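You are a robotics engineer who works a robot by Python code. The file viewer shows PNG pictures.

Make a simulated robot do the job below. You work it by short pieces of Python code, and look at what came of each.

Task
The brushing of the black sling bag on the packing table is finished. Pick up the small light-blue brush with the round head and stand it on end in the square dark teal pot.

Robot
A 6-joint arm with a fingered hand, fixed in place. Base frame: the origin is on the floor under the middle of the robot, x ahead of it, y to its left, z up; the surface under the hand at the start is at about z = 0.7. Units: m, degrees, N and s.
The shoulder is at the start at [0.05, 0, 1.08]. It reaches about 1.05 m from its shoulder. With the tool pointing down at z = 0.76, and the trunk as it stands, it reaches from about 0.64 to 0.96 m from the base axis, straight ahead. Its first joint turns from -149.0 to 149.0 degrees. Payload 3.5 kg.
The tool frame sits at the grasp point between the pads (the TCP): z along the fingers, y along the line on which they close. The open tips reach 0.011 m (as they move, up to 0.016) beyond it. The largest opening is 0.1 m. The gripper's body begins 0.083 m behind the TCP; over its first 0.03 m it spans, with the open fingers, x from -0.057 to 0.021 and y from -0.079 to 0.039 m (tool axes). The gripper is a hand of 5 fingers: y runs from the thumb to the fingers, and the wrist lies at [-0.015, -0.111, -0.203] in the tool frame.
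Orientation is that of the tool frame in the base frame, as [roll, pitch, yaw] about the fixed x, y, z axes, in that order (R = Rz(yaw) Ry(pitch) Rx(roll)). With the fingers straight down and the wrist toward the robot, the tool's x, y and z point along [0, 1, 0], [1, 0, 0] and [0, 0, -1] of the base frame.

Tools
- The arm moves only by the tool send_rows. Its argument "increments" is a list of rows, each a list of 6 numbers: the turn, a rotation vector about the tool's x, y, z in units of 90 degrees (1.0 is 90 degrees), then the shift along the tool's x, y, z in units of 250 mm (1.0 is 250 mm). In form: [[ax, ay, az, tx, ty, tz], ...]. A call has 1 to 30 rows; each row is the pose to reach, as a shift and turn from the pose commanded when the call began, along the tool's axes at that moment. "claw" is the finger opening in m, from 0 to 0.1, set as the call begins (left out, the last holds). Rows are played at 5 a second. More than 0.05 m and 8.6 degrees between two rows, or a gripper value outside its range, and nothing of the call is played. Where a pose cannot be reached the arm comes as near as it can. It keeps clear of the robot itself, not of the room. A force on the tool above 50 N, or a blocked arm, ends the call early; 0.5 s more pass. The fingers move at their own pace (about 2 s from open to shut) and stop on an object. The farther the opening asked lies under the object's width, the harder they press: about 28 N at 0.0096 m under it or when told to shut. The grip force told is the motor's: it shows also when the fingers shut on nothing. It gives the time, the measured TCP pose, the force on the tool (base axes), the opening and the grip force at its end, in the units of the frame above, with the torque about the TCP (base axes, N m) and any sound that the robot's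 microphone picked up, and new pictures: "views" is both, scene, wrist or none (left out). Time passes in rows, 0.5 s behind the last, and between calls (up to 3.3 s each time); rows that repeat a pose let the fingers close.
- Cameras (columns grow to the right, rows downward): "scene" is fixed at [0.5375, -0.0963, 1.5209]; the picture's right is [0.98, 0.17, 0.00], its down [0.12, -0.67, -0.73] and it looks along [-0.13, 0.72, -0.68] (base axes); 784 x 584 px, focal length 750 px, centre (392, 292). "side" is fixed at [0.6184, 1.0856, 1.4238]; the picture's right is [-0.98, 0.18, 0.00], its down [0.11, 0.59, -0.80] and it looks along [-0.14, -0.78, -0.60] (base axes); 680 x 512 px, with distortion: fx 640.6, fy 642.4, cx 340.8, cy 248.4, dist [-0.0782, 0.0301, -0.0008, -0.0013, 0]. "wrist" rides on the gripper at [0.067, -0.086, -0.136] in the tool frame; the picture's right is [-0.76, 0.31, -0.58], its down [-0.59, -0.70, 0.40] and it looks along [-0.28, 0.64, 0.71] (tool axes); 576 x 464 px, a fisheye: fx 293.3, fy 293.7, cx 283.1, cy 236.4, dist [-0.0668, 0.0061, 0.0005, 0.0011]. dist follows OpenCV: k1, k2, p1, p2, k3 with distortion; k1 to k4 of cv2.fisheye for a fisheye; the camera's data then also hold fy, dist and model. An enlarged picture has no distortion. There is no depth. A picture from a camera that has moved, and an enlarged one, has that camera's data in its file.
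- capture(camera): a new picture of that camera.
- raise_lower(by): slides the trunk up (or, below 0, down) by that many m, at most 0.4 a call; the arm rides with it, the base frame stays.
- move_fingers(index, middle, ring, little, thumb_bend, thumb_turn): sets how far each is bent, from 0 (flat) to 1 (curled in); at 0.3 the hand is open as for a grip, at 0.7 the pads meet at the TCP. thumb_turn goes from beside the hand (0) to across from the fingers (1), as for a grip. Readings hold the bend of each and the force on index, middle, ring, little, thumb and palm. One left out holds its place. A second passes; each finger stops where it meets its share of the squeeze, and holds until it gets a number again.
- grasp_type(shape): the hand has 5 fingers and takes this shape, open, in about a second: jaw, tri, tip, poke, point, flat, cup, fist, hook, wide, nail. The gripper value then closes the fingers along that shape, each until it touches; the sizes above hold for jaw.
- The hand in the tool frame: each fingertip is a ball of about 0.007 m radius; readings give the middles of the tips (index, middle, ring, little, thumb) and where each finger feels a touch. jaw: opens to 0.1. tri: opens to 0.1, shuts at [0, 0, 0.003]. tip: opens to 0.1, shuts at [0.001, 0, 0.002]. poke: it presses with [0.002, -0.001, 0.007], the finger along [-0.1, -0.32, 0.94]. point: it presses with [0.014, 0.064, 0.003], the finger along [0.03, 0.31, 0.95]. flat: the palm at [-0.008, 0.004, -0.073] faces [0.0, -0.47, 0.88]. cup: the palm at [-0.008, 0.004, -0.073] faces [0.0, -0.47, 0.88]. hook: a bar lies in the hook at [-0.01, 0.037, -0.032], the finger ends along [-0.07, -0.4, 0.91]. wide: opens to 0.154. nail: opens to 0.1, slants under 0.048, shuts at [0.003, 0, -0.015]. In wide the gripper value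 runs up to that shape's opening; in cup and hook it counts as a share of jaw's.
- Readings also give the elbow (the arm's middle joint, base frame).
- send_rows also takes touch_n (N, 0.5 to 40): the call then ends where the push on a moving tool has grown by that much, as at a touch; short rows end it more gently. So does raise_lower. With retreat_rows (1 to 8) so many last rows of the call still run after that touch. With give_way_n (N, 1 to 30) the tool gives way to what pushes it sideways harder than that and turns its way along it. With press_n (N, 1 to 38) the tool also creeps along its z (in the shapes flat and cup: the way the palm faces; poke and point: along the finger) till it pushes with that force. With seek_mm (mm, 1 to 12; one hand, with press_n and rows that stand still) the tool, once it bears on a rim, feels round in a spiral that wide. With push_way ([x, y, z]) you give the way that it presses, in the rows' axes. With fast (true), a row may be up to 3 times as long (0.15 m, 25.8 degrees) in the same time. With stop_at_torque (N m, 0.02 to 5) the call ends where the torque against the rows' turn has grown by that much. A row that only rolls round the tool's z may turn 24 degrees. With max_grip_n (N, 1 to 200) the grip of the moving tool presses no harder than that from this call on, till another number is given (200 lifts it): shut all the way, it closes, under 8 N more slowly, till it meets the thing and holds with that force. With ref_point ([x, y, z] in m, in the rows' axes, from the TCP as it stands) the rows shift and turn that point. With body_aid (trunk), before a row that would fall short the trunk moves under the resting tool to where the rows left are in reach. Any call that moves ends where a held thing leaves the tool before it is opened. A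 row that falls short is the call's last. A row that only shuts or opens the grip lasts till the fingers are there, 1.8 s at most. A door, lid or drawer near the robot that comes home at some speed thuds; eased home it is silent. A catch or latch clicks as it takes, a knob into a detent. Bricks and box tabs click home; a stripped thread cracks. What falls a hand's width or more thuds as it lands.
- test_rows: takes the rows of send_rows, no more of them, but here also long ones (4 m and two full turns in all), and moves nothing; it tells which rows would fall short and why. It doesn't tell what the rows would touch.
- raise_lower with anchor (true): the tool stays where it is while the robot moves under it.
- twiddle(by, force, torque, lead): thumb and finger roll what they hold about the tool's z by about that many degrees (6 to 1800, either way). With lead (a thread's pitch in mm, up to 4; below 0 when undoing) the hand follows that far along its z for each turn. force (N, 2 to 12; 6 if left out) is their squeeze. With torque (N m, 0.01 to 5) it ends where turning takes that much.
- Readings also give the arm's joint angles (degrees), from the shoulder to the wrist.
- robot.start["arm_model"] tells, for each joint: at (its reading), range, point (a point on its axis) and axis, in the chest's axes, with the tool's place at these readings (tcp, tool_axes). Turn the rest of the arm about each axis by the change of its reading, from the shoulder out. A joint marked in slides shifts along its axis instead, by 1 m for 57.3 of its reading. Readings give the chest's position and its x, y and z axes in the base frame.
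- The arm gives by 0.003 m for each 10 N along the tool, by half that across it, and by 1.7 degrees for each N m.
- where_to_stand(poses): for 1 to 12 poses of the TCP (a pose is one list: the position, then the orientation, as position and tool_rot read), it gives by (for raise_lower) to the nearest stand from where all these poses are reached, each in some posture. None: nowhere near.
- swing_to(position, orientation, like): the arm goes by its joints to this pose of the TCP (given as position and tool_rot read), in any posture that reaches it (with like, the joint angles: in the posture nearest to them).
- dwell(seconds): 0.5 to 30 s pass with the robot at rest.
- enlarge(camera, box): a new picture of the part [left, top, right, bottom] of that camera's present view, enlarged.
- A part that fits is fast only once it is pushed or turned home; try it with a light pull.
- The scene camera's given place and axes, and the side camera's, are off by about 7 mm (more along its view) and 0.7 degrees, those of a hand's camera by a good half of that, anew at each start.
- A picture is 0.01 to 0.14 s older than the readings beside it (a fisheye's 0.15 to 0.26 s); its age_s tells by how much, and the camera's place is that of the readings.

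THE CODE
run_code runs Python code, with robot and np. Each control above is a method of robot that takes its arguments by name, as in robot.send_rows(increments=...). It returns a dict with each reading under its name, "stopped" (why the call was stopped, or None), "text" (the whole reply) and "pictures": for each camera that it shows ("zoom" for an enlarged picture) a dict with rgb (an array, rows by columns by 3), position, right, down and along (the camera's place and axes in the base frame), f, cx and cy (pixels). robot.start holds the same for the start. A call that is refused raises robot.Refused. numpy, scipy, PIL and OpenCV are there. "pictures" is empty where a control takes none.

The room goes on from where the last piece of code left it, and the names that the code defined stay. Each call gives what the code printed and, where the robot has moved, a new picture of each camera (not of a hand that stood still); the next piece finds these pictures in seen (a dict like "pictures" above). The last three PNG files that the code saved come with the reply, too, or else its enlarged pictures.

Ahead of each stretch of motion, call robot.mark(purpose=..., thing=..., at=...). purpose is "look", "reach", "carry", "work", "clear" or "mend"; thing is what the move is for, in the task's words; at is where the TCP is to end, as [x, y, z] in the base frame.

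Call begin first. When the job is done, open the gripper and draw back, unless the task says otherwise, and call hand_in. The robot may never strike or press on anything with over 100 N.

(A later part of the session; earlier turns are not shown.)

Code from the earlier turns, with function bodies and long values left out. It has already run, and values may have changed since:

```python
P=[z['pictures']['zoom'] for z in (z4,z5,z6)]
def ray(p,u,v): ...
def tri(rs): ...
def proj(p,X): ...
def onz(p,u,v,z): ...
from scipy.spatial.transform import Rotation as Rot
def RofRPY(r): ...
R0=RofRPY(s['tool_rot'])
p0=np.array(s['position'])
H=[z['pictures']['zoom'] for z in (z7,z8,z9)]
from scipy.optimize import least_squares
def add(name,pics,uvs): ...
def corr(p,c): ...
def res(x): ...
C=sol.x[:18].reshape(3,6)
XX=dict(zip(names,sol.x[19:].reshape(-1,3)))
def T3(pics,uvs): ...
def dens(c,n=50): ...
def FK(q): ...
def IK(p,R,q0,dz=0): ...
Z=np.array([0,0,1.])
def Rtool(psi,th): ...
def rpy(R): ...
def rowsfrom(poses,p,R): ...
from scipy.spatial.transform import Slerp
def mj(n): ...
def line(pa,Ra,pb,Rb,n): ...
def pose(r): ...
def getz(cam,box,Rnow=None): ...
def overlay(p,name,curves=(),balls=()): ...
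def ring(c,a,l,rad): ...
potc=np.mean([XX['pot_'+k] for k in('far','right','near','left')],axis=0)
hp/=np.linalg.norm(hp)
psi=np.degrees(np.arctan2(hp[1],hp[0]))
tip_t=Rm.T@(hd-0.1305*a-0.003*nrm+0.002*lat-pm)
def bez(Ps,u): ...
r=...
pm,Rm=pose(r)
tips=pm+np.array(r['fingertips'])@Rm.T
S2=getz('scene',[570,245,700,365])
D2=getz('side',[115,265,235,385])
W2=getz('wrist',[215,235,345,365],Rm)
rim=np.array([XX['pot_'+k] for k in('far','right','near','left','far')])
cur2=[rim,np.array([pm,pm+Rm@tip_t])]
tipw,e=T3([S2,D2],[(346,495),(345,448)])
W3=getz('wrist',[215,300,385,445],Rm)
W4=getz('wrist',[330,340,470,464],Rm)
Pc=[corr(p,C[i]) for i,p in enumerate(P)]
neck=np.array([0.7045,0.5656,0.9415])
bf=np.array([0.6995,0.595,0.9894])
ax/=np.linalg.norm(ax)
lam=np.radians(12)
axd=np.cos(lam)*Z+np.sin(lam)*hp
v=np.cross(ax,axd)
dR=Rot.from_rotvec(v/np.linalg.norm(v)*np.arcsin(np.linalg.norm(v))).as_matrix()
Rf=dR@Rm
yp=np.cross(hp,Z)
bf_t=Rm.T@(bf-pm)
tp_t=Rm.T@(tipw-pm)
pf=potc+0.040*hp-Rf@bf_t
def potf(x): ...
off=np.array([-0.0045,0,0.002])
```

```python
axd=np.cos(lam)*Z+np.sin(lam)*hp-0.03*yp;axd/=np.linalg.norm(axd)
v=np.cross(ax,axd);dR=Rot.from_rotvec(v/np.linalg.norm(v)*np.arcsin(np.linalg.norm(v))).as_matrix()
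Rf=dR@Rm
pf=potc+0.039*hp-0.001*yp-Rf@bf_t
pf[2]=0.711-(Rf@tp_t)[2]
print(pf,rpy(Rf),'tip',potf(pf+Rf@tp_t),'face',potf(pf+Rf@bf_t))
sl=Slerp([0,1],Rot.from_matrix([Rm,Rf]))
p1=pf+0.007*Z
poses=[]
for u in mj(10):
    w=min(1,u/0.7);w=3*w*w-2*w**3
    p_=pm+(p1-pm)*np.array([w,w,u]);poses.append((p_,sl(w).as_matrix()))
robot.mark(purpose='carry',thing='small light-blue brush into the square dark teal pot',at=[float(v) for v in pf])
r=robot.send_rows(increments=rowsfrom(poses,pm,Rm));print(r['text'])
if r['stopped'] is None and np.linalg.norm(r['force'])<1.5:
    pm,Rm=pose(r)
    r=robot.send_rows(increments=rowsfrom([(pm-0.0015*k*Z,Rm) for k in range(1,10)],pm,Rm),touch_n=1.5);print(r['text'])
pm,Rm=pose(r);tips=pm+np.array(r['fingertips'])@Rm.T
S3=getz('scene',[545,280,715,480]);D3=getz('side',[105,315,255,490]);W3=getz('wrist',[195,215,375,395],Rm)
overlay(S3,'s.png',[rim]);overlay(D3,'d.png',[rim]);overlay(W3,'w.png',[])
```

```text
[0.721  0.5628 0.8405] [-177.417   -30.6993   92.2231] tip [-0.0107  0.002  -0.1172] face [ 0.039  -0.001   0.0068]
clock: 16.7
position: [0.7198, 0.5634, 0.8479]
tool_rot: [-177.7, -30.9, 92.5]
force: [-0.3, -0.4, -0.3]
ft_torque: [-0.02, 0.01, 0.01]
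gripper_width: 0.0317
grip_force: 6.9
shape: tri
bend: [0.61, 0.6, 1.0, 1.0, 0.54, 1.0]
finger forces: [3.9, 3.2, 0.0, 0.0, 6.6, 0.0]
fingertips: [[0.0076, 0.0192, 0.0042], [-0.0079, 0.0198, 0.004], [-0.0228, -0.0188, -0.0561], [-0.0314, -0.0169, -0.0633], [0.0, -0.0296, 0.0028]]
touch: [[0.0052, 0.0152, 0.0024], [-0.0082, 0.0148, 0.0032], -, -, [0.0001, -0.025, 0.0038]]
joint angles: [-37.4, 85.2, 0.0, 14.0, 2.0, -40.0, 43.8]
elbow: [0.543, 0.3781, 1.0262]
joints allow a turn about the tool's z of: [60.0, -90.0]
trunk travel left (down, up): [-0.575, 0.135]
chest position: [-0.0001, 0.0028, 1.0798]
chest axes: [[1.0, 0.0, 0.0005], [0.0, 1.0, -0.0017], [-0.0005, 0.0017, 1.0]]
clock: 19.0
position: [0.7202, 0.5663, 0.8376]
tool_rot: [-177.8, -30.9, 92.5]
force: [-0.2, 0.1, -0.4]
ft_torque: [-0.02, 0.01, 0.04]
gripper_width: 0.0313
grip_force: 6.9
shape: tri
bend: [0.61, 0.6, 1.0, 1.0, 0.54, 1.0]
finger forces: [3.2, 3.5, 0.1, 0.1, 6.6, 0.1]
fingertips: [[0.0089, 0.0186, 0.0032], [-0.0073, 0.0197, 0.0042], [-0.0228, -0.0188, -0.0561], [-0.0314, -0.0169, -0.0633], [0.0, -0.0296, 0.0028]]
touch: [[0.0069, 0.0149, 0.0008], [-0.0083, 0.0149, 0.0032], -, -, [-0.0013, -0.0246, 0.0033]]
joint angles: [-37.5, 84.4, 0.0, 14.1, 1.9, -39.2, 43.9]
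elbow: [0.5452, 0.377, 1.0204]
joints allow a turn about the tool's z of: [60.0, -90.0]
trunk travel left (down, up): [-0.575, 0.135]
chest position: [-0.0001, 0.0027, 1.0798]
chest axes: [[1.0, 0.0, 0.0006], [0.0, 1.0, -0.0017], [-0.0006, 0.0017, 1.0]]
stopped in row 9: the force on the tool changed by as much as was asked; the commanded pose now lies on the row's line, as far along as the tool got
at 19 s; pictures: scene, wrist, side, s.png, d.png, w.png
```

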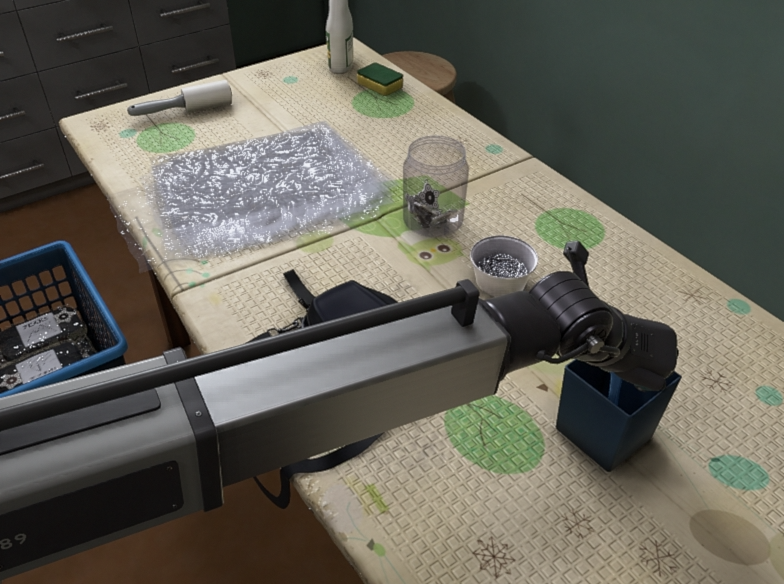

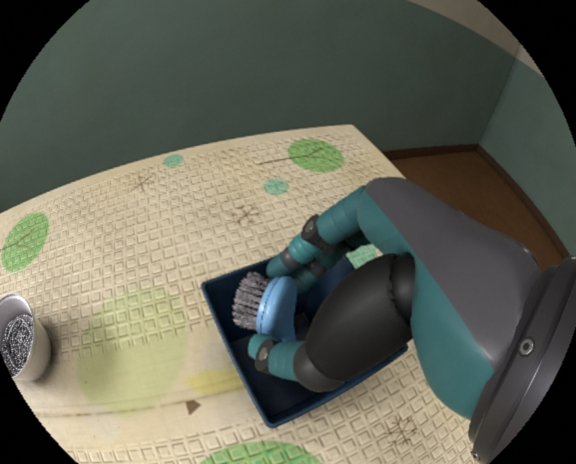

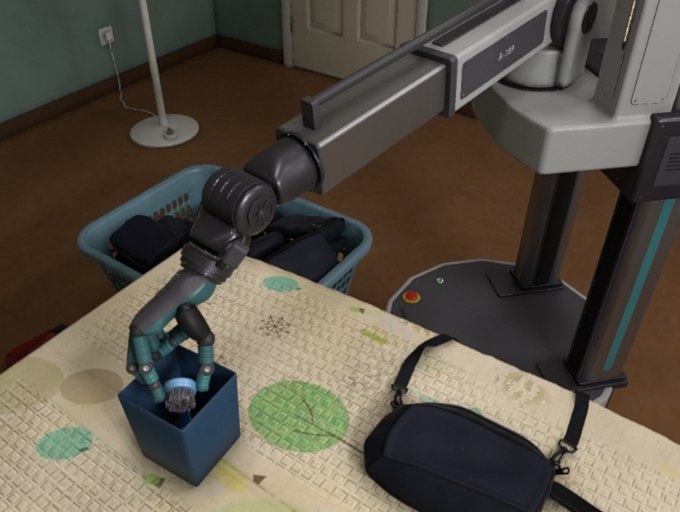

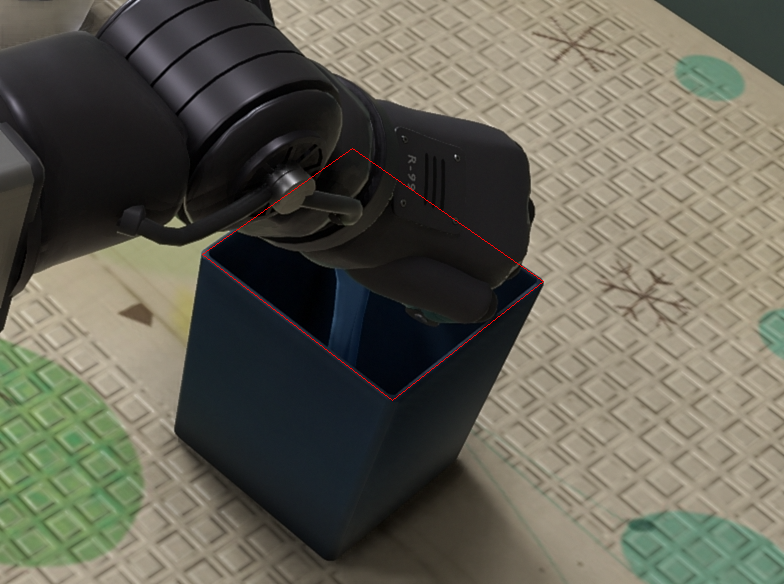

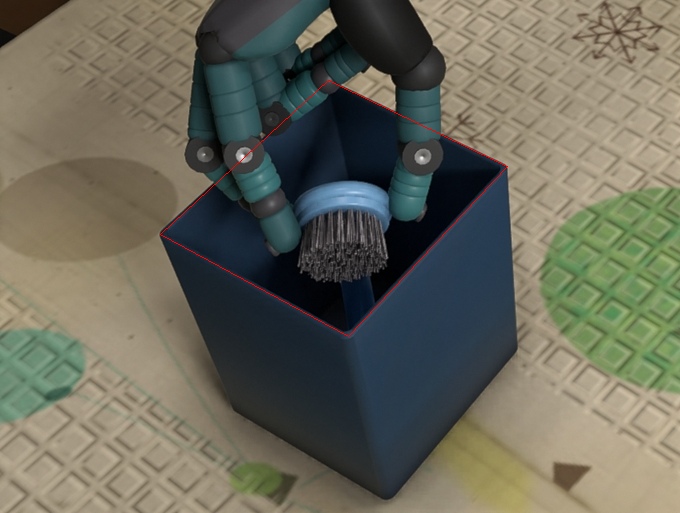

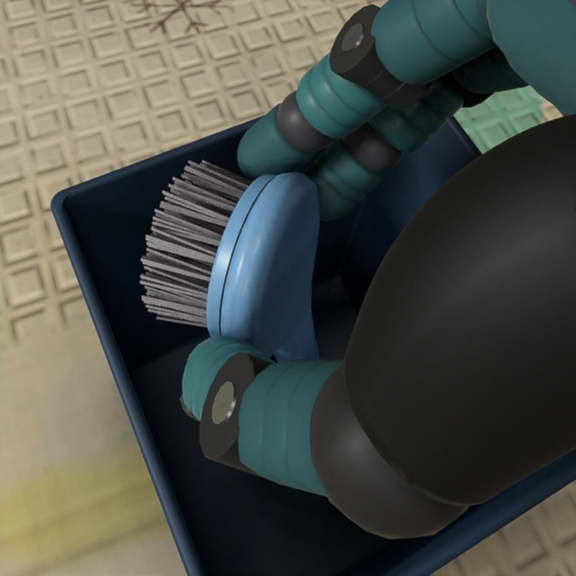

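```python
for n_,a_,b_ in (('index',(283,235),(268,150)),('thumb',(408,203),(218,375)),('face',(343,262),(163,245))):
    x,e=T3([D3,W3],[a_,b_]);print(n_,potf(x),e)
for t_ in ([0.0088,0.034,0.004],[-0.0086,0.034,0.004],[0,-0.036,0.003]): print('open',potf(pm+Rm@np.array(t_)+off))
robot.mark(purpose='clear',thing='small light-blue brush',at=[float(v) for v in pm-0.10*Rm[:,2]+0.06*Z])
r=robot.send_rows(increments=[[0]*6],claw=0.055);print(r['text'])
pm,Rm=pose(r)
D3=getz('side',[105,315,255,490]);W3=getz('wrist',[195,215,375,395],Rm)
overlay(D3,'d.png',[rim]);overlay(W3,'w.png',[])
```

```text
index [0.0263 0.0212 0.0156] [0.9, 0.9]
thumb [ 0.0198 -0.0274  0.0128] [1.6, 1.6]
face [ 0.04   -0.002   0.0072] [1.0, 1.0]
open [0.0298 0.0368 0.0114]
open [0.0148 0.0363 0.0024]
open [ 0.0224 -0.0334  0.01  ]
clock: 20.7
position: [0.7199, 0.5662, 0.8372]
tool_rot: [-177.8, -30.9, 92.6]
force: [0.1, 0.0, 0.1]
mean force: [-0.02, 0.25, 0.07]
ft_torque: [-0.02, -0.03, 0.01]
gripper_width: 0.0556
grip_force: 0.1
shape: tri
bend: [0.48, 0.48, 0.95, 0.97, 0.48, 1.0]
finger forces: [0.0, 0.0, 0.1, 0.1, 0.0, 0.0]
fingertips: [[0.0086, 0.034, 0.0044], [-0.0081, 0.034, 0.0035], [-0.0234, -0.0167, -0.0433], [-0.0333, -0.0157, -0.0508], [0.0001, -0.0358, 0.0032]]
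joint angles: [-37.5, 84.4, 0.0, 14.1, 1.9, -39.2, 43.9]
elbow: [0.5452, 0.377, 1.0204]
joints allow a turn about the tool's z of: [60.0, -90.0]
trunk travel left (down, up): [-0.575, 0.135]
chest position: [-0.0001, 0.0027, 1.0798]
chest axes: [[1.0, 0.0, 0.0006], [0.0, 1.0, -0.0017], [-0.0006, 0.0017, 1.0]]
at 21 s; pictures: scene, wrist, side, d.png, w.png
```

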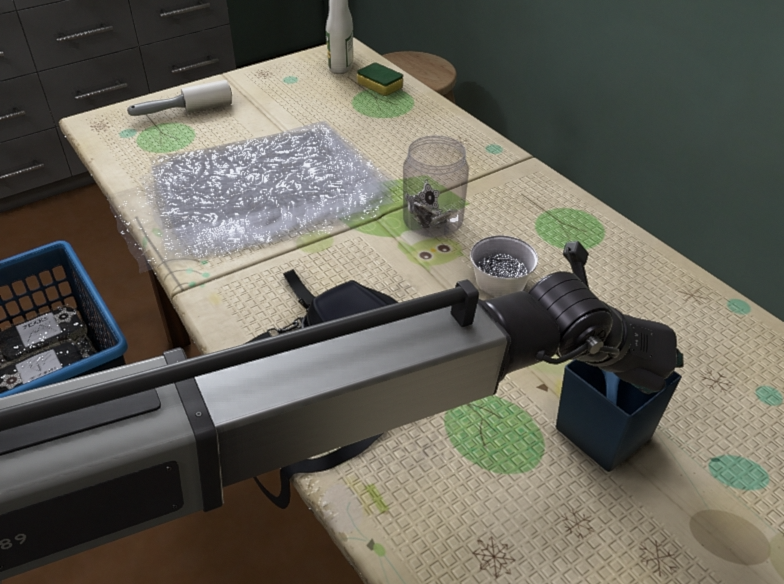

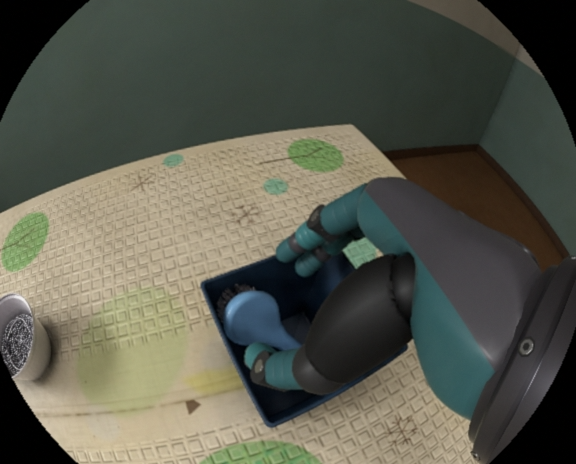

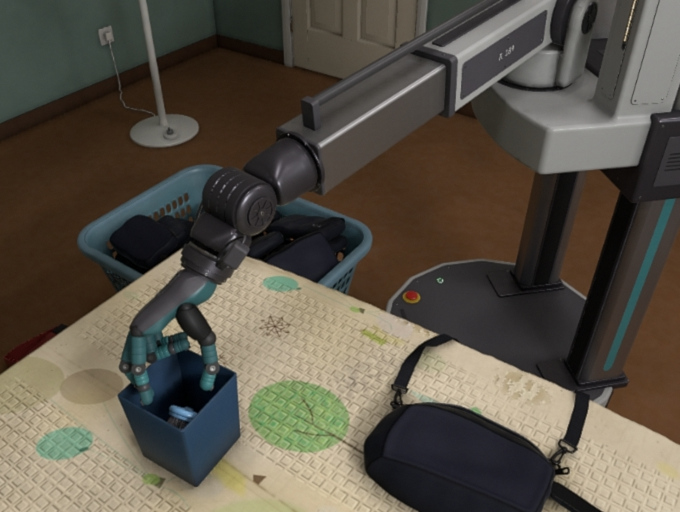

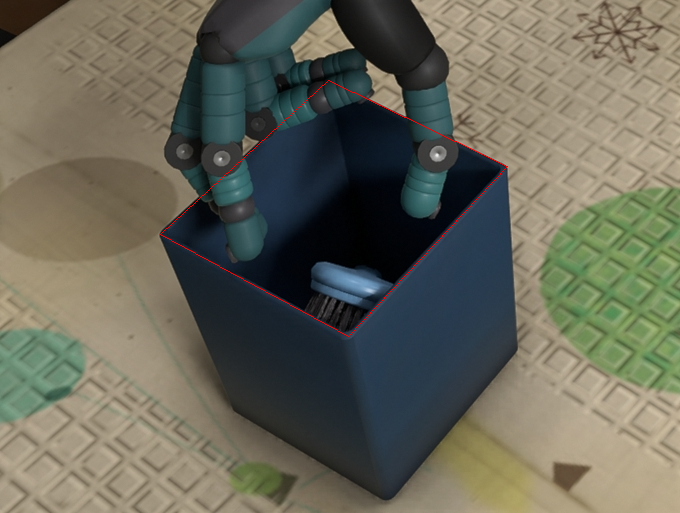

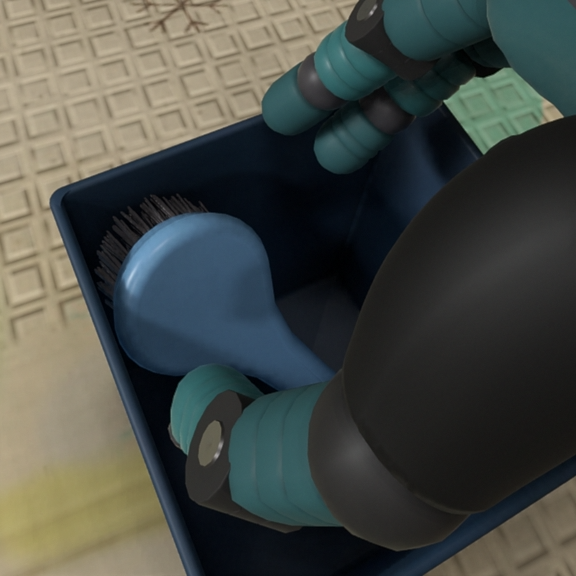

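```python
S4=getz('scene',[560,340,680,440]);D4=getz('side',[140,375,225,450]);W4=getz('wrist',[205,265,335,395],Rm)
overlay(S4,'s.png',[rim]);overlay(D4,'d.png',[rim]);overlay(W4,'w.png',[rim])
```

```text
at 21 s; pictures: s.png, d.png, w.png
```

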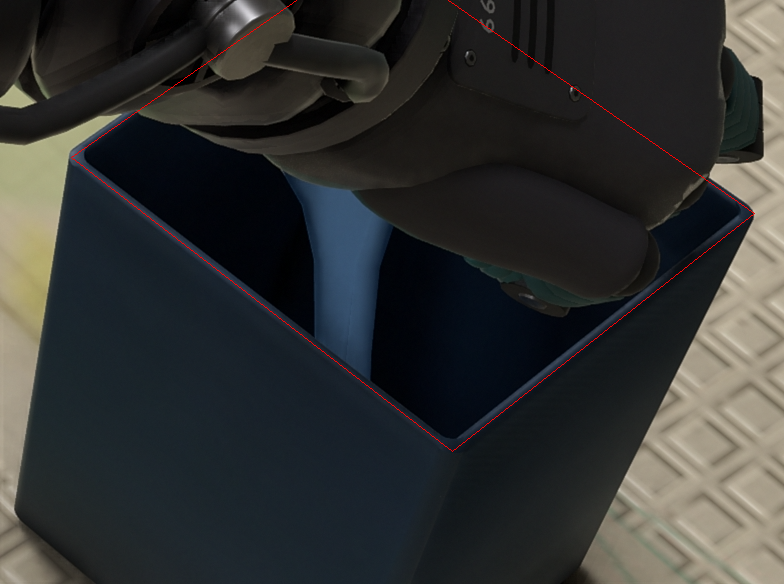

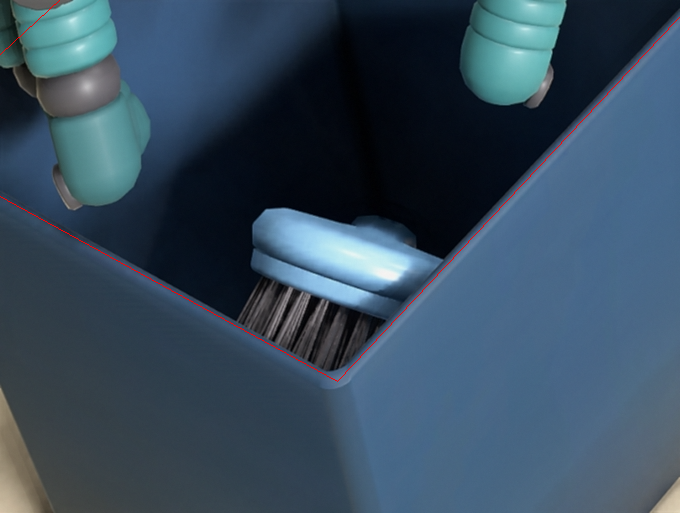

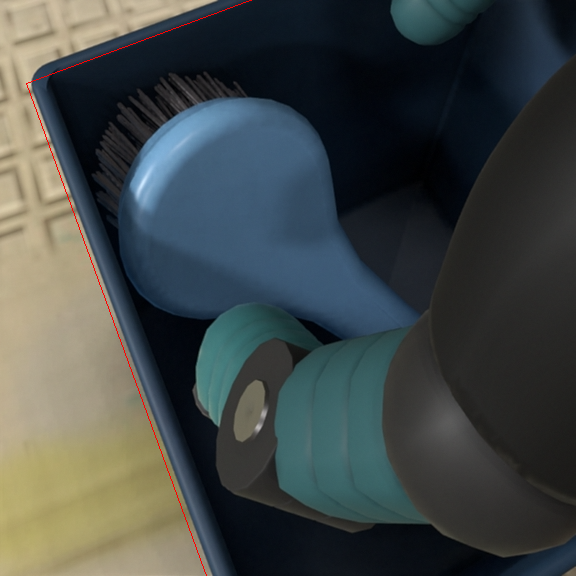

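```python
# wrist view re-anchored on the rim (small shift)
def plane(p,a_,b_):
    o,d1=ray(p,*a_);_,d2=ray(p,*b_);n=np.cross(d1,d2);return o,n/np.linalg.norm(n)
W4c=dict(W4);W4c['cx']=W4['cx']+5;W4c['cy']=W4['cy']-14
o1,n1=plane(S4,(346,215),(343,360));o2,n2=plane(W4c,(232,207),(385,320))
d=np.cross(n1,n2);d/=np.linalg.norm(d);d*=np.sign(d[2]);print(d,np.degrees(np.arccos(d[2])))
x,e=T3([D4,W4c],[(352,240),(232,207)]);print('head top',x,potf(x),e)
t_=onz(D4,385,232,0.712);print('tip',t_,potf(t_))
dd=x-t_;print(np.linalg.norm(dd),np.degrees(np.arccos(dd[2]/np.linalg.norm(dd))))
```

```text
[-0.1204  0.5994  0.7913] 37.69120066972206
head top [0.7077 0.5771 0.8159] [ 0.0318 -0.0045 -0.0123] [1.5, 1.5]
tip [0.7184 0.4894 0.712 ] [-0.0563 -0.0003 -0.1162]
0.13631946996917416 40.3668894969126
at 21 s; pictures: none, as the robot has not moved
```

```python
Wr=getz('wrist',[190,235,420,440],Rm)
def shift(p,o): q=dict(p);q['position']=p['position']+o;return q
overlay(shift(Wr,np.array([-0.003,0,0.001])),'w.png',[rim])
def frame(az,tilt,roll):
    # az: azimuth of lean relative to far corner (deg, + toward +lat), tilt from vertical, roll about axis
    hh=np.cos(np.radians(az))*hp+np.sin(np.radians(az))*yp;t=np.radians(tilt)
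    a_=np.sin(t)*hh+np.cos(t)*Z;n_=-np.cos(t)*hh+np.sin(t)*Z
    n_=Rot.from_rotvec(a_*np.radians(roll)).apply(n_);return np.c_[a_,np.cross(a_,n_),n_]
def sdf_brush(L):
    u,l,n=L.T;rr=0.004
    q1=np.hypot(u,l)-(0.0198-rr);q2=np.abs(n+0.00575)-(0.00575-rr)
    d1=np.hypot(np.maximum(q1,0),np.maximum(q2,0))+np.minimum(np.maximum(q1,q2),0)-rr
    hw=np.interp(u,[-0.13,-0.07,-0.04,-0.031,-0.023,-0.015,-0.012],[0.006,0.0052,0.0058,0.0068,0.009,0.0135,0.015]);r2=0.003
    q=np.c_[np.abs(u+0.071)-0.059+r2,np.abs(l)-hw+r2,np.abs(n+0.004)-0.004+r2]
    d2=np.linalg.norm(np.maximum(q,0),axis=1)+np.minimum(q.max(1),0)-r2
    return np.minimum(d1,d2)
W4s=shift(W4,np.array([-0.003,0,0.001]))
sil=[(W4s,[(240,97),(285,108),(315,133),(329,170),(335,215),(200,104),(160,124),(130,165),(119,215),(121,260),(140,295),(175,315),(360,262),(415,312),(325,328)]),
(D4,[(253,240),(256,218),(270,208),(300,212),(350,226),(400,242),(440,258),(252,265),(300,291),(385,318),(365,216),(395,218),(414,235)]),
(S4,[(315,300),(316,335),(375,300),(371,370),(288,178),(391,226)])]
rays=[]
for p,l in sil:
    for uv in l:
        o,d=ray(p,*uv);t0=(np.array([0.71,0.56,0.80])-o)@d;rays.append(o+np.outer(np.arange(t0-0.06,t0+0.14,0.0007),d))
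def resb(x):
    F=frame(*x[3:]);return np.array([sdf_brush((R_-x[:3])@F).min() for R_ in rays])*1000
sb=least_squares(resb,[0.7077,0.5771,0.8159,-3,39,20],x_scale=[1e-3]*3+[1]*3,diff_step=None,loss='soft_l1')
sb2=least_squares(resb,[0.7077,0.5771,0.8159,-3,39,-20],x_scale=[1e-3]*3+[1]*3,loss='soft_l1')
sb=min(sb,sb2,key=lambda s:s.cost)
print(sb.x,sb.cost,resb(sb.x).round(1));Hc=sb.x[:3];F=frame(*sb.x[3:]);print(potf(Hc),potf(Hc+F@[-0.13,0,-0.004]))
print(np.array([[c@hp,c@yp,c[2]] for c in F.T]))
cb=[ring(Hc+F[:,2]*n_,F[:,0],F[:,1],r_) for n_,r_ in((0,0.016),(-0.009,0.0195),(-0.024,0.0185))]+[np.array([Hc,Hc-0.13*F[:,0]])]
overlay(W4s,'w2.png',cb+[rim]);overlay(D4,'d.png',cb+[rim])
```

```text
[  0.7051   0.5754   0.8139  -3.8192  41.7054 -32.4923] 4.106725786356542 [-0.6 -0.4 -0.2 -0.4 -1.2 -0.4  0.4 -0.  -0.8 -0.2  0.3 -0.2 -0.2  0.   0.2  0.2  1.2  0.7 -0.1 -0.3 -1.8 -0.   0.2  0.1 -0.2 -0.7  0.4  0.7  0.3 -0.   0.2
  0.3 -0.6 -0.2]
[ 0.0303 -0.0072 -0.0143] [-0.0533  0.0005 -0.1136]
[[ 0.6638 -0.0443  0.7466]
 [-0.344   0.8683  0.3574]
 [-0.6641 -0.4941  0.5612]]
at 21 s; pictures: w.png, w2.png, d.png
```

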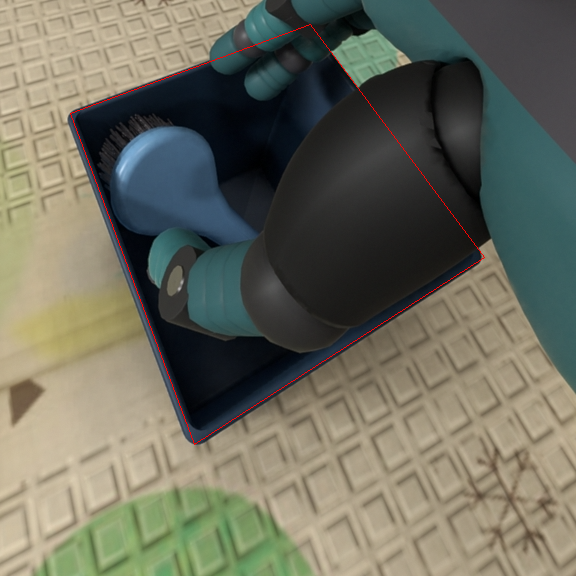

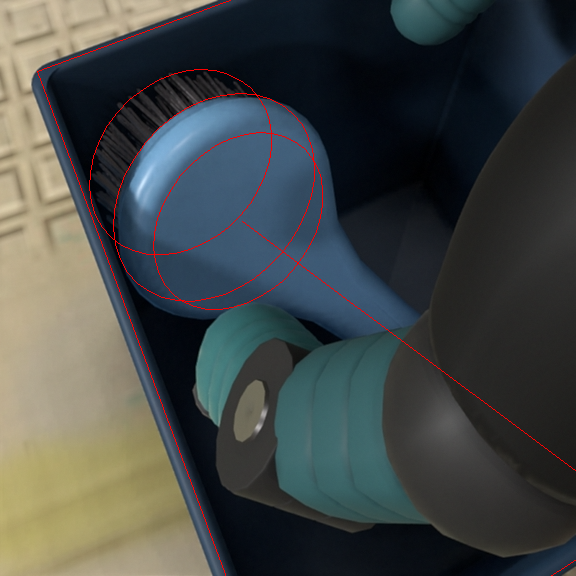

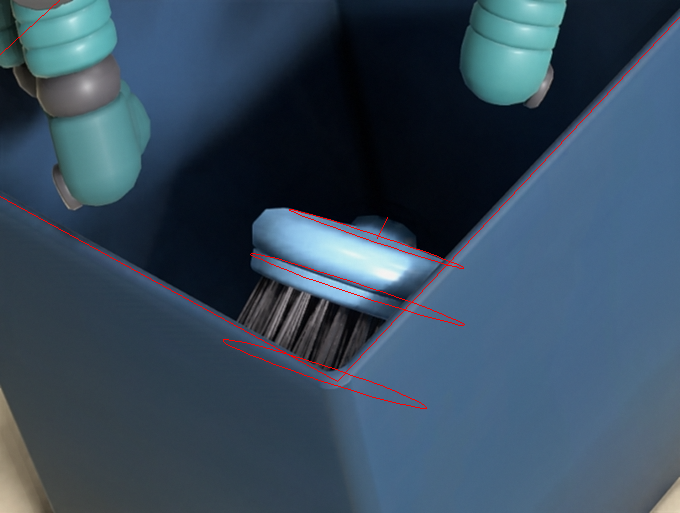

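```python
Hc0=[corr(H[0],C[0]),corr(H[1],C[1])]
def inplane(p,uv,pp,RR,x):
    o,d=ray(p,*uv);o=RR.T@(o-pp);d=RR.T@d;return (o+d*(x-o[0])/d[0]).round(4)
def tl(pics,uvs,pp,RR):
    x,e=T3(pics,uvs);return (RR.T@(x-pp)).round(4),e
print('thumb MCP',tl(Hc0,[(145,135),(565,213)],p0,R0));print('thumb IP',tl(Hc0,[(108,280),(592,312)],p0,R0))
print('mid PIP',tl(Hc0,[(685,290),(112,252)],p0,R0));print('mid DIP',tl(Hc0,[(692,400),(106,357)],p0,R0));print('mid MCP',tl(Hc0,[(553,95),(232,92)],p0,R0))
for x in (0.003,0.008): print('idx',[inplane(Hc0[1],uv,p0,R0,x) for uv in((275,147),(203,299),(157,381),(134,427))])
for x in (-0.044,-0.048): print('lit',[inplane(Hc0[0],uv,p0,R0,x) for uv in((418,208),(520,345),(580,417),(616,467))])
for x in (-0.029,): print('ring',[inplane(Hc0[0],uv,p0,R0,x) for uv in((500,165),(605,325))])
print('thumb CMC',inplane(Hc0[1],(547,55),p0,R0,0.0))
D5=getz('side',[105,275,255,425]);W5=getz('wrist',[235,160,435,400],Rm);S5=getz('scene',[560,280,700,410])
overlay(D5,'d.png',[rim]);overlay(W5,'w.png',[]);overlay(S5,'s.png',[rim])
```

```text
thumb MCP (array([ 0.0042, -0.0466, -0.0477]), [1.2, 1.2])
thumb IP (array([ 0.0009, -0.0581, -0.0164]), [1.1, 1.1])
mid PIP (array([-0.0108,  0.0579, -0.0385]), [0.2, 0.2])
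mid DIP (array([-0.0084,  0.0582, -0.0111]), [0.6, 0.6])
mid MCP (array([-0.0098,  0.0339, -0.0779]), [0.6, 0.6])
idx [array([ 0.003 ,  0.0266, -0.0705]), array([ 0.003 ,  0.0394, -0.0323]), array([ 0.003 ,  0.0484, -0.0109]), array([0.003 , 0.0529, 0.0015])]
idx [array([ 0.008 ,  0.0286, -0.0734]), array([ 0.008 ,  0.0413, -0.0356]), array([ 0.008 ,  0.0503, -0.0143]), array([ 0.008 ,  0.0547, -0.002 ])]
lit [array([-0.044 ,  0.0181, -0.0753]), array([-0.044 ,  0.0351, -0.0479]), array([-0.044 ,  0.0455, -0.0332]), array([-0.044 ,  0.0519, -0.0226])]
lit [array([-0.048 ,  0.0192, -0.0784]), array([-0.048 ,  0.0361, -0.0512]), array([-0.048 ,  0.0465, -0.0365]), array([-0.048 ,  0.0528, -0.026 ])]
ring [array([-0.029 ,  0.0291, -0.0753]), array([-0.029 ,  0.0471, -0.0427])]
thumb CMC [ 0.     -0.036  -0.0861]
at 21 s; pictures: d.png, w.png, s.png
```

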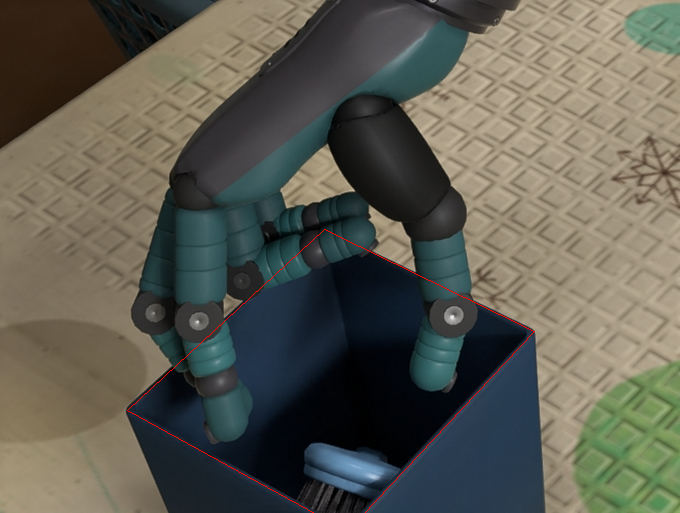

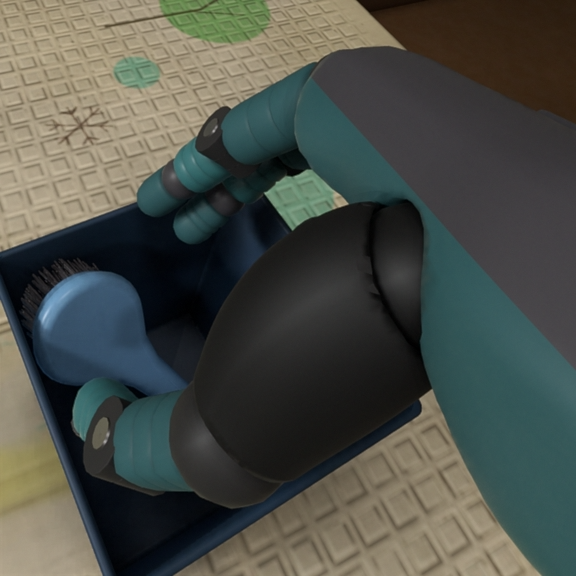

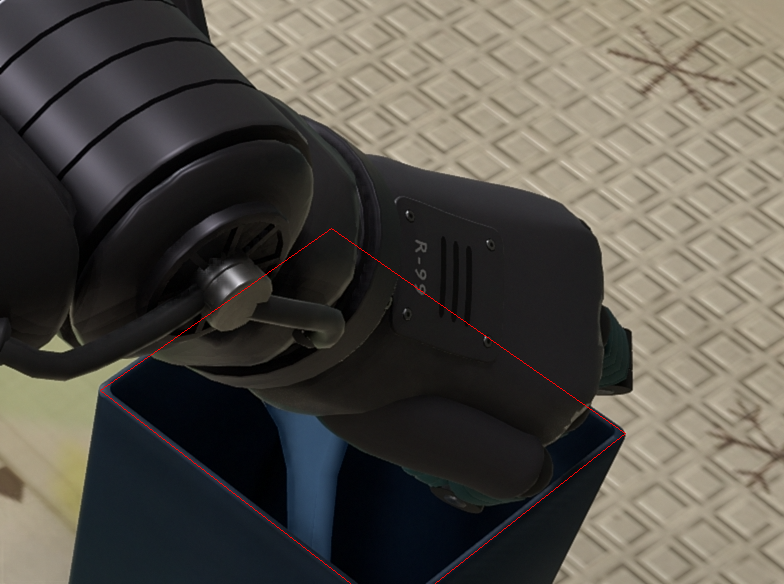

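```python
offc=np.array([-0.0035,0,0.0015]);pc_=pm+offc
print('thumb tip',inplane(D5,(433,367),pc_,Rm,0.0),'IP',inplane(D5,(454,316),pc_,Rm,0.009),'MCP',inplane(D5,(440,214),pc_,Rm,0.003),'CMC',inplane(D5,(362,122),pc_,Rm,0.003))
print('idx tip',inplane(D5,(227,420),pc_,Rm,0.0086),'DIP',inplane(D5,(215,378),pc_,Rm,0.008),'PIP',inplane(D5,(199,321),pc_,Rm,0.016),'MCP',inplane(D5,(196,190),pc_,Rm,0.006))
print('mid PIP',inplane(D5,(155,312),pc_,Rm,0.0),'ring PIP',inplane(D5,(243,282),pc_,Rm,-0.018),'ring DIP',inplane(D5,(313,250),pc_,Rm,-0.024),'ring tip',inplane(D5,(360,236),pc_,Rm,-0.0234))
Sg=getz('scene',[250,340,390,475]);pgm=np.array([0.3278,0.5396,0.7281]);Rgm=RofRPY([-179.7,33.3,73.2])
print('at grip: little PIP',inplane(Sg,(373,97),pgm,Rgm,-0.047),'ring PIP',inplane(Sg,(419,129),pgm,Rgm,-0.034),'mid PIP',inplane(Sg,(512,152),pgm,Rgm,-0.018),'thumb IP',inplane(Sg,(288,98),pgm,Rgm,-0.009))
print('little PIP2',inplane(Sg,(381,100),pgm,Rgm,-0.047),'ring',inplane(Sg,(427,131),pgm,Rgm,-0.034),'mid',inplane(Sg,(514,152),pgm,Rgm,-0.018),'thumb',inplane(Sg,(281,97),pgm,Rgm,-0.009))
```

```text
thumb tip [ 0.     -0.0376 -0.0022] IP [ 0.009  -0.0482 -0.0211] MCP [ 0.003  -0.0495 -0.0555] CMC [ 0.003  -0.0297 -0.092 ]
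idx tip [ 0.0086  0.0313 -0.0015] DIP [ 0.008   0.0325 -0.0164] PIP [ 0.016   0.0326 -0.0388] MCP [ 0.006   0.0269 -0.0803]
mid PIP [ 0.      0.0485 -0.0406] ring PIP [-0.018   0.0213 -0.0403] ring DIP [-0.024  -0.0032 -0.0452] ring tip [-0.0234 -0.0198 -0.047 ]
at grip: little PIP [-0.047   0.0054 -0.0435] ring PIP [-0.034   0.0171 -0.0347] mid PIP [-0.018   0.0422 -0.0332] thumb IP [-0.009  -0.0402 -0.0181]
little PIP2 [-0.047   0.0082 -0.0436] ring [-0.034   0.0198 -0.0351] mid [-0.018   0.0429 -0.0335] thumb [-0.009  -0.0426 -0.0175]
at 21 s; pictures: 067_zoom.png
```

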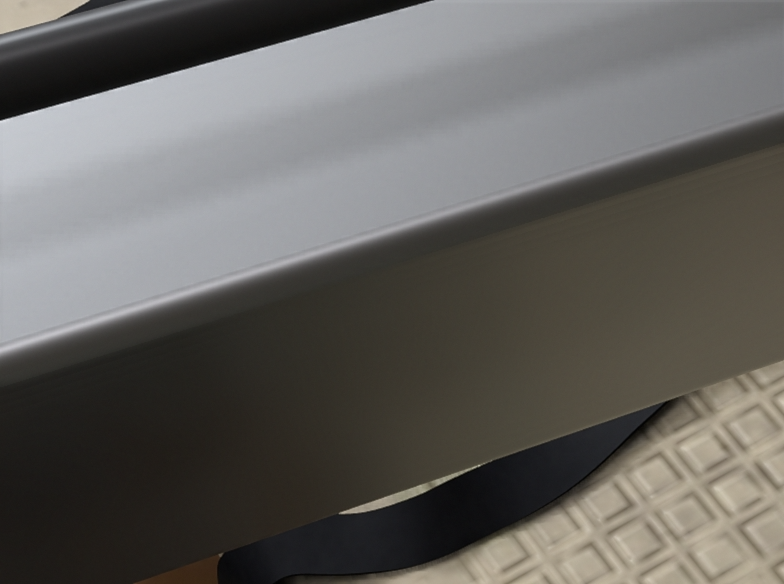

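```python
ex=(hp+yp)/np.sqrt(2);ey=(yp-hp)/np.sqrt(2)
def sdf_pot(X):
    d=X-potc;m=np.maximum(np.abs(d@ex),np.abs(d@ey));z=d[:,2]
    inn=0.0473+0.04*np.minimum(z,0)
    ox=np.maximum(np.abs(d@ex)-inn-0.0033,0);oy=np.maximum(np.abs(d@ey)-inn-0.0033,0)
    q1=np.where(m>inn+0.0033,np.hypot(ox,oy),np.abs(m-inn-0.00165)-0.00165)
    return np.hypot(np.maximum(q1,0),np.maximum(z,0))+np.minimum(np.maximum(q1,z),0)
def chain(pts,rs,n=5):
    P_=np.vstack([np.linspace(a_,b_,n) for a_,b_ in zip(pts[:-1],pts[1:])]);r_=np.concatenate([np.linspace(a_,b_,n) for a_,b_ in zip(rs[:-1],rs[1:])]);return P_,r_
def hand(yt,yf):
    I=np.interp
    th=[(0,yt,0.003),(0,I(yt,[-0.0584,-0.0358,-0.0296,-0.008],[-0.058,-0.0465,-0.0425,-0.026]),I(yt,[-0.0584,-0.03,-0.008],[-0.016,-0.0165,-0.013])),(0.003,I(yt,[-0.03,-0.008],[-0.047,-0.044]),-0.049),(0.003,-0.038,-0.068),(0.003,-0.03,-0.087)]
    k=[0.007,0.02,0.034,0.056]
    ix=[(0.0087,yf,0.004),(0.008,I(yf,k,[0.014,0.025,0.035,0.05]),-0.01),(0.007,I(yf,k,[0.024,0.029,0.034,0.041]),-0.034),(0.006,0.027,-0.074)]
    mi=[(-0.008,yf,0.004),(-0.0085,I(yf,k,[0.018,0.029,0.041,0.058]),-0.009),(-0.009,I(yf,k,[0.036,0.0425,0.049,0.058]),-0.035),(-0.0098,0.034,-0.078)]
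    ri=[(-0.0234,-0.017,-0.043),(-0.024,-0.003,-0.040),(-0.026,0.019,-0.035),(-0.029,0.029,-0.075)]
    li=[(-0.033,-0.016,-0.05),(-0.040,0.007,-0.043),(-0.046,0.019,-0.077),(-0.044,-0.03,-0.11)]
    out=[chain(np.array(c,float),rr) for c,rr in((th,[.007,.0092,.0108,.015,.015]),(ix,[.007,.0072,.0092,.01]),(mi,[.007,.0072,.0095,.0105]),(ri,[.007,.007,.009,.01]),(li,[.007,.0085,.011,.014]))]
    return np.vstack([o[0] for o in out]),np.concatenate([o[1] for o in out]),sum([[n_]*len(o[1]) for n_,o in zip('TIMRL',out)],[])
def sdf_full(L):
    u,l,n=L.T;q1=np.hypot(u,l)-0.0185;q2=np.abs(n+0.017)-0.007
    return np.minimum(sdf_brush(L),np.hypot(np.maximum(q1,0),np.maximum(q2,0))+np.minimum(np.maximum(q1,q2),0))
def clear(p,R,yt,yf,Hb=None,Fb=None):
    Pn,rn,lab=hand(yt,yf);X=p+Pn@R.T
    cp=sdf_pot(X)-rn
    cb_=None if Hb is None else sdf_full((X-Hb)@Fb)-rn
    return cp,cb_,lab
def summ(c,lab): lab=np.array(lab);return {k:round(1000*c[lab==k].min(),1) for k in 'TIMRL'}
def Rt3(psi_,th,ro): return Rtool(psi_,th)@Rot.from_rotvec([np.radians(ro),0,0]).as_matrix()
cp,cb_,lab=clear(pc_,Rm,-0.0358,0.034,Hc,F);print('now',summ(cp,lab),summ(cb_,lab))
for u0 in (-0.022,-0.026,-0.030):
  nk=Hc+F@[u0,0,-0.0045];hw=np.interp(u0,[-0.04,-0.031,-0.023,-0.015],[0.0058,0.0068,0.009,0.0135])
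  for th in (-20,-10,0,10):
    best=[]
    for dpsi in range(-40,11,5):
      for ro in range(-20,21,4):
        R_=Rt3(psi+dpsi,th,ro)
        for oy in (0,0.002,0.004):
          p_=nk-0.004*R_[:,2]+oy*R_[:,1];g=hw+0.007+0.006
          cp,cb_,lab=clear(p_,R_,-g,g,Hc,F)
          best.append((round(1000*min(cp.min(),cb_.min()+0.001),1),dpsi,ro,oy,round(np.degrees(np.arcsin(R_[:,1]@F[:,0]))),round(np.degrees(np.arcsin(R_[:,1]@F[:,2]))),summ(cp,lab),summ(cb_,lab)))
    best.sort(key=lambda b:-b[0]);print(u0,th,str(best[0]).replace('np.float64',''))
```

```text
now {'T': np.float64(5.6), 'I': np.float64(3.4), 'M': np.float64(3.5), 'R': np.float64(22.6), 'L': np.float64(21.8)} {'T': np.float64(24.0), 'I': np.float64(23.7), 'M': np.float64(22.6), 'R': np.float64(49.2), 'L': np.float64(61.0)}
-0.022 -20 ((2.0), -5, 4, 0.004, -8, -29, {'T': (2.0), 'I': (4.8), 'M': (2.0), 'R': (5.0), 'L': (3.3)}, {'T': (1.0), 'I': (2.8), 'M': (12.1), 'R': (32.7), 'L': (46.4)})
-0.022 -10 ((1.3), -5, 12, 0.002, -13, -34, {'T': (1.4), 'I': (1.3), 'M': (3.7), 'R': (7.6), 'L': (8.0)}, {'T': (2.3), 'I': (1.9), 'M': (9.6), 'R': (29.3), 'L': (44.3)})
-0.022 0 ((-1.1), -15, 16, 0.004, -24, -27, {'T': (-1.1), 'I': (-0.1), 'M': (-0.3), 'R': (9.1), 'L': (14.9)}, {'T': (-2.0), 'I': (8.6), 'M': (9.6), 'R': (28.4), 'L': (42.7)})
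-0.022 10 ((-4.0), -20, 20, 0.004, -33, -21, {'T': (-2.5), 'I': (-4.0), 'M': (-1.9), 'R': (10.6), 'L': (19.9)}, {'T': (-4.2), 'I': (12.1), 'M': (8.2), 'R': (25.9), 'L': (39.6)})
-0.026 -20 ((2.0), 0, -4, 0.004, -1, -26, {'T': (2.0), 'I': (7.3), 'M': (4.4), 'R': (6.7), 'L': (3.3)}, {'T': (1.8), 'I': (2.5), 'M': (11.9), 'R': (34.0), 'L': (46.9)})
-0.026 -10 ((2.8), 0, 8, 0.002, -7, -36, {'T': (4.1), 'I': (2.8), 'M': (3.8), 'R': (7.1), 'L': (5.9)}, {'T': (3.5), 'I': (2.0), 'M': (9.5), 'R': (29.8), 'L': (45.1)})
-0.026 0 ((0.2), -10, 12, 0.004, -18, -29, {'T': (0.2), 'I': (0.2), 'M': (2.0), 'R': (9.1), 'L': (13.6)}, {'T': (-0.7), 'I': (8.5), 'M': (10.1), 'R': (28.4), 'L': (42.8)})
-0.026 10 ((-2.3), -20, 20, 0.002, -33, -21, {'T': (-1.9), 'I': (-1.5), 'M': (-1.8), 'R': (9.5), 'L': (18.1)}, {'T': (-3.3), 'I': (10.6), 'M': (5.6), 'R': (26.2), 'L': (39.8)})
-0.03 -20 ((0.2), -5, 0, 0.002, -6, -26, {'T': (2.3), 'I': (11.5), 'M': (1.5), 'R': (2.5), 'L': (0.2)}, {'T': (3.1), 'I': (5.4), 'M': (8.7), 'R': (35.0), 'L': (46.7)})
-0.03 -10 ((3.9), 0, 8, 0, -7, -36, {'T': (4.6), 'I': (6.2), 'M': (4.8), 'R': (5.4), 'L': (3.9)}, {'T': (5.1), 'I': (3.6), 'M': (6.8), 'R': (31.1), 'L': (46.6)})
-0.03 0 ((1.2), -10, 16, 0, -21, -31, {'T': (1.5), 'I': (2.1), 'M': (1.2), 'R': (6.2), 'L': (9.8)}, {'T': (2.6), 'I': (8.8), 'M': (4.9), 'R': (29.0), 'L': (43.6)})
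-0.03 10 ((-1.8), -20, 16, 0.002, -29, -20, {'T': (-1.8), 'I': (0.8), 'M': (-1.1), 'R': (10.0), 'L': (18.4)}, {'T': (-1.8), 'I': (10.1), 'M': (5.7), 'R': (26.6), 'L': (40.2)})
at 21 s; pictures: none, as the robot has not moved
```

```python
def brush_pts():
    an=np.linspace(0,2*np.pi,24,endpoint=False)
    return np.vstack([np.c_[r_*np.cos(an),r_*np.sin(an),np.full(24,n_)] for n_,r_ in((-0.002,0.018),(-0.006,0.0198),(-0.011,0.019),(-0.024,0.0185))])
BP=brush_pts()
def place(Hb_t,Fb_t,corner,yaw,lean,laz=0,gap=0.002,drop=0.0):
    # returns hand pose with brush leaning into corner (azimuth deg from far corner, + toward lat)
    dv=lambda a_:np.cos(np.radians(a_))*hp+np.sin(np.radians(a_))*yp
    a_=np.sin(np.radians(lean))*dv(corner+laz)+np.cos(np.radians(lean))*Z
    n_=-dv(corner+yaw);n_=n_-a_*(n_@a_);n_/=np.linalg.norm(n_)
    Fb=np.c_[a_,np.cross(a_,n_),n_]
    pts=BP@Fb.T;hz=-0.120+drop-(Fb@[-0.1305,0,-0.004])[2]
    pts=pts[pts[:,2]+hz<0.001]
    w1,w2=dv(corner+45),dv(corner-45)
    Hb=potc+hz*Z+w1*(0.047-gap-(pts@w1).max())+w2*(0.047-gap-(pts@w2).max())
    R_=Fb@Fb_t.T;return Hb-R_@Hb_t,R_,Hb,Fb
for (u0,th,dpsi,ro) in ((-0.026,-10,0,8),(-0.029,-5,-5,12)):
  nk=Hc+F@[u0,0,-0.0045];R_=Rt3(psi+dpsi,th,ro);p_=nk-0.004*R_[:,2];hw=np.interp(u0,[-0.04,-0.031,-0.023,-0.015],[0.0058,0.0068,0.009,0.0135])
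  for settle in (0,10):
    Sx=Rot.from_rotvec([0,np.radians(settle),0]).as_matrix()
    Fb_t=Sx@R_.T@F;Hb_t=Sx@(R_.T@(Hc-nk))+[0,0,0.004]
    for lean in (6,):
     for corner in (0,90,-90):
      best=[]
      for yaw in range(-90,91,10):
        for laz in (-25,0,25):
          pp,RR,Hb,Fb=place(Hb_t,Fb_t,corner,yaw,lean,laz);g=hw+0.007+0.004
          cp,cb_,lab=clear(pp,RR,-g,g,Hb,Fb)
          best.append((round(1000*cp.min(),1),yaw,laz,rpy(RR).round(0),summ(cp,lab)))
      best.sort(key=lambda b:-b[0]);print(u0,th,'settle',settle,'phi',round(np.degrees(np.arcsin(-Fb_t[2,0]))),'corner',corner,str(best[0]).replace('np.float64',''))
```

```text
-0.026 -10 settle 0 phi 37 corner 0 ((-6.7), 40, 0, array([-170.,  -46.,   82.]), {'T': (-4.4), 'I': (-0.5), 'M': (5.1), 'R': (0.3), 'L': (-6.7)})
-0.026 -10 settle 0 phi 37 corner 90 ((-6.7), 40, 0, array([-170.,  -46.,   -8.]), {'T': (-4.4), 'I': (-0.5), 'M': (5.1), 'R': (0.3), 'L': (-6.7)})
-0.026 -10 settle 0 phi 37 corner -90 ((-6.7), 40, 0, array([-170.,  -46.,  172.]), {'T': (-4.4), 'I': (-0.5), 'M': (5.1), 'R': (0.3), 'L': (-6.7)})
-0.026 -10 settle 10 phi 47 corner 0 ((-0.7), 30, 0, array([-170.,  -36.,   93.]), {'T': (3.2), 'I': (-0.7), 'M': (2.4), 'R': (5.1), 'L': (-0.5)})
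-0.026 -10 settle 10 phi 47 corner 90 ((-0.7), 30, 0, array([-170.,  -36.,    3.]), {'T': (3.2), 'I': (-0.7), 'M': (2.4), 'R': (5.1), 'L': (-0.5)})
-0.026 -10 settle 10 phi 47 corner -90 ((-0.7), 30, 0, array([-170.,  -36., -177.]), {'T': (3.2), 'I': (-0.7), 'M': (2.4), 'R': (5.1), 'L': (-0.5)})
-0.029 -5 settle 0 phi 41 corner 0 ((-5.5), 40, 0, array([-162.,  -40.,   76.]), {'T': (-3.2), 'I': (-0.2), 'M': (2.8), 'R': (-1.1), 'L': (-5.5)})
-0.029 -5 settle 0 phi 41 corner 90 ((-5.5), 40, 0, array([-162.,  -40.,  -14.]), {'T': (-3.2), 'I': (-0.2), 'M': (2.8), 'R': (-1.1), 'L': (-5.5)})
-0.029 -5 settle 0 phi 41 corner -90 ((-5.5), 40, 0, array([-162.,  -40.,  166.]), {'T': (-3.2), 'I': (-0.2), 'M': (2.8), 'R': (-1.1), 'L': (-5.5)})
-0.029 -5 settle 10 phi 50 corner 0 ((-0.5), 30, 0, array([-163.,  -31.,   89.]), {'T': (3.7), 'I': (-0.5), 'M': (0.6), 'R': (3.2), 'L': (-0.2)})
-0.029 -5 settle 10 phi 50 corner 90 ((-0.5), 30, 0, array([-163.,  -31.,   -1.]), {'T': (3.7), 'I': (-0.5), 'M': (0.6), 'R': (3.2), 'L': (-0.2)})
-0.029 -5 settle 10 phi 50 corner -90 ((-0.5), 30, 0, array([-163.,  -31.,  179.]), {'T': (3.7), 'I': (-0.5), 'M': (0.6), 'R': (3.2), 'L': (-0.2)})
at 21 s; pictures: none, as the robot has not moved
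```

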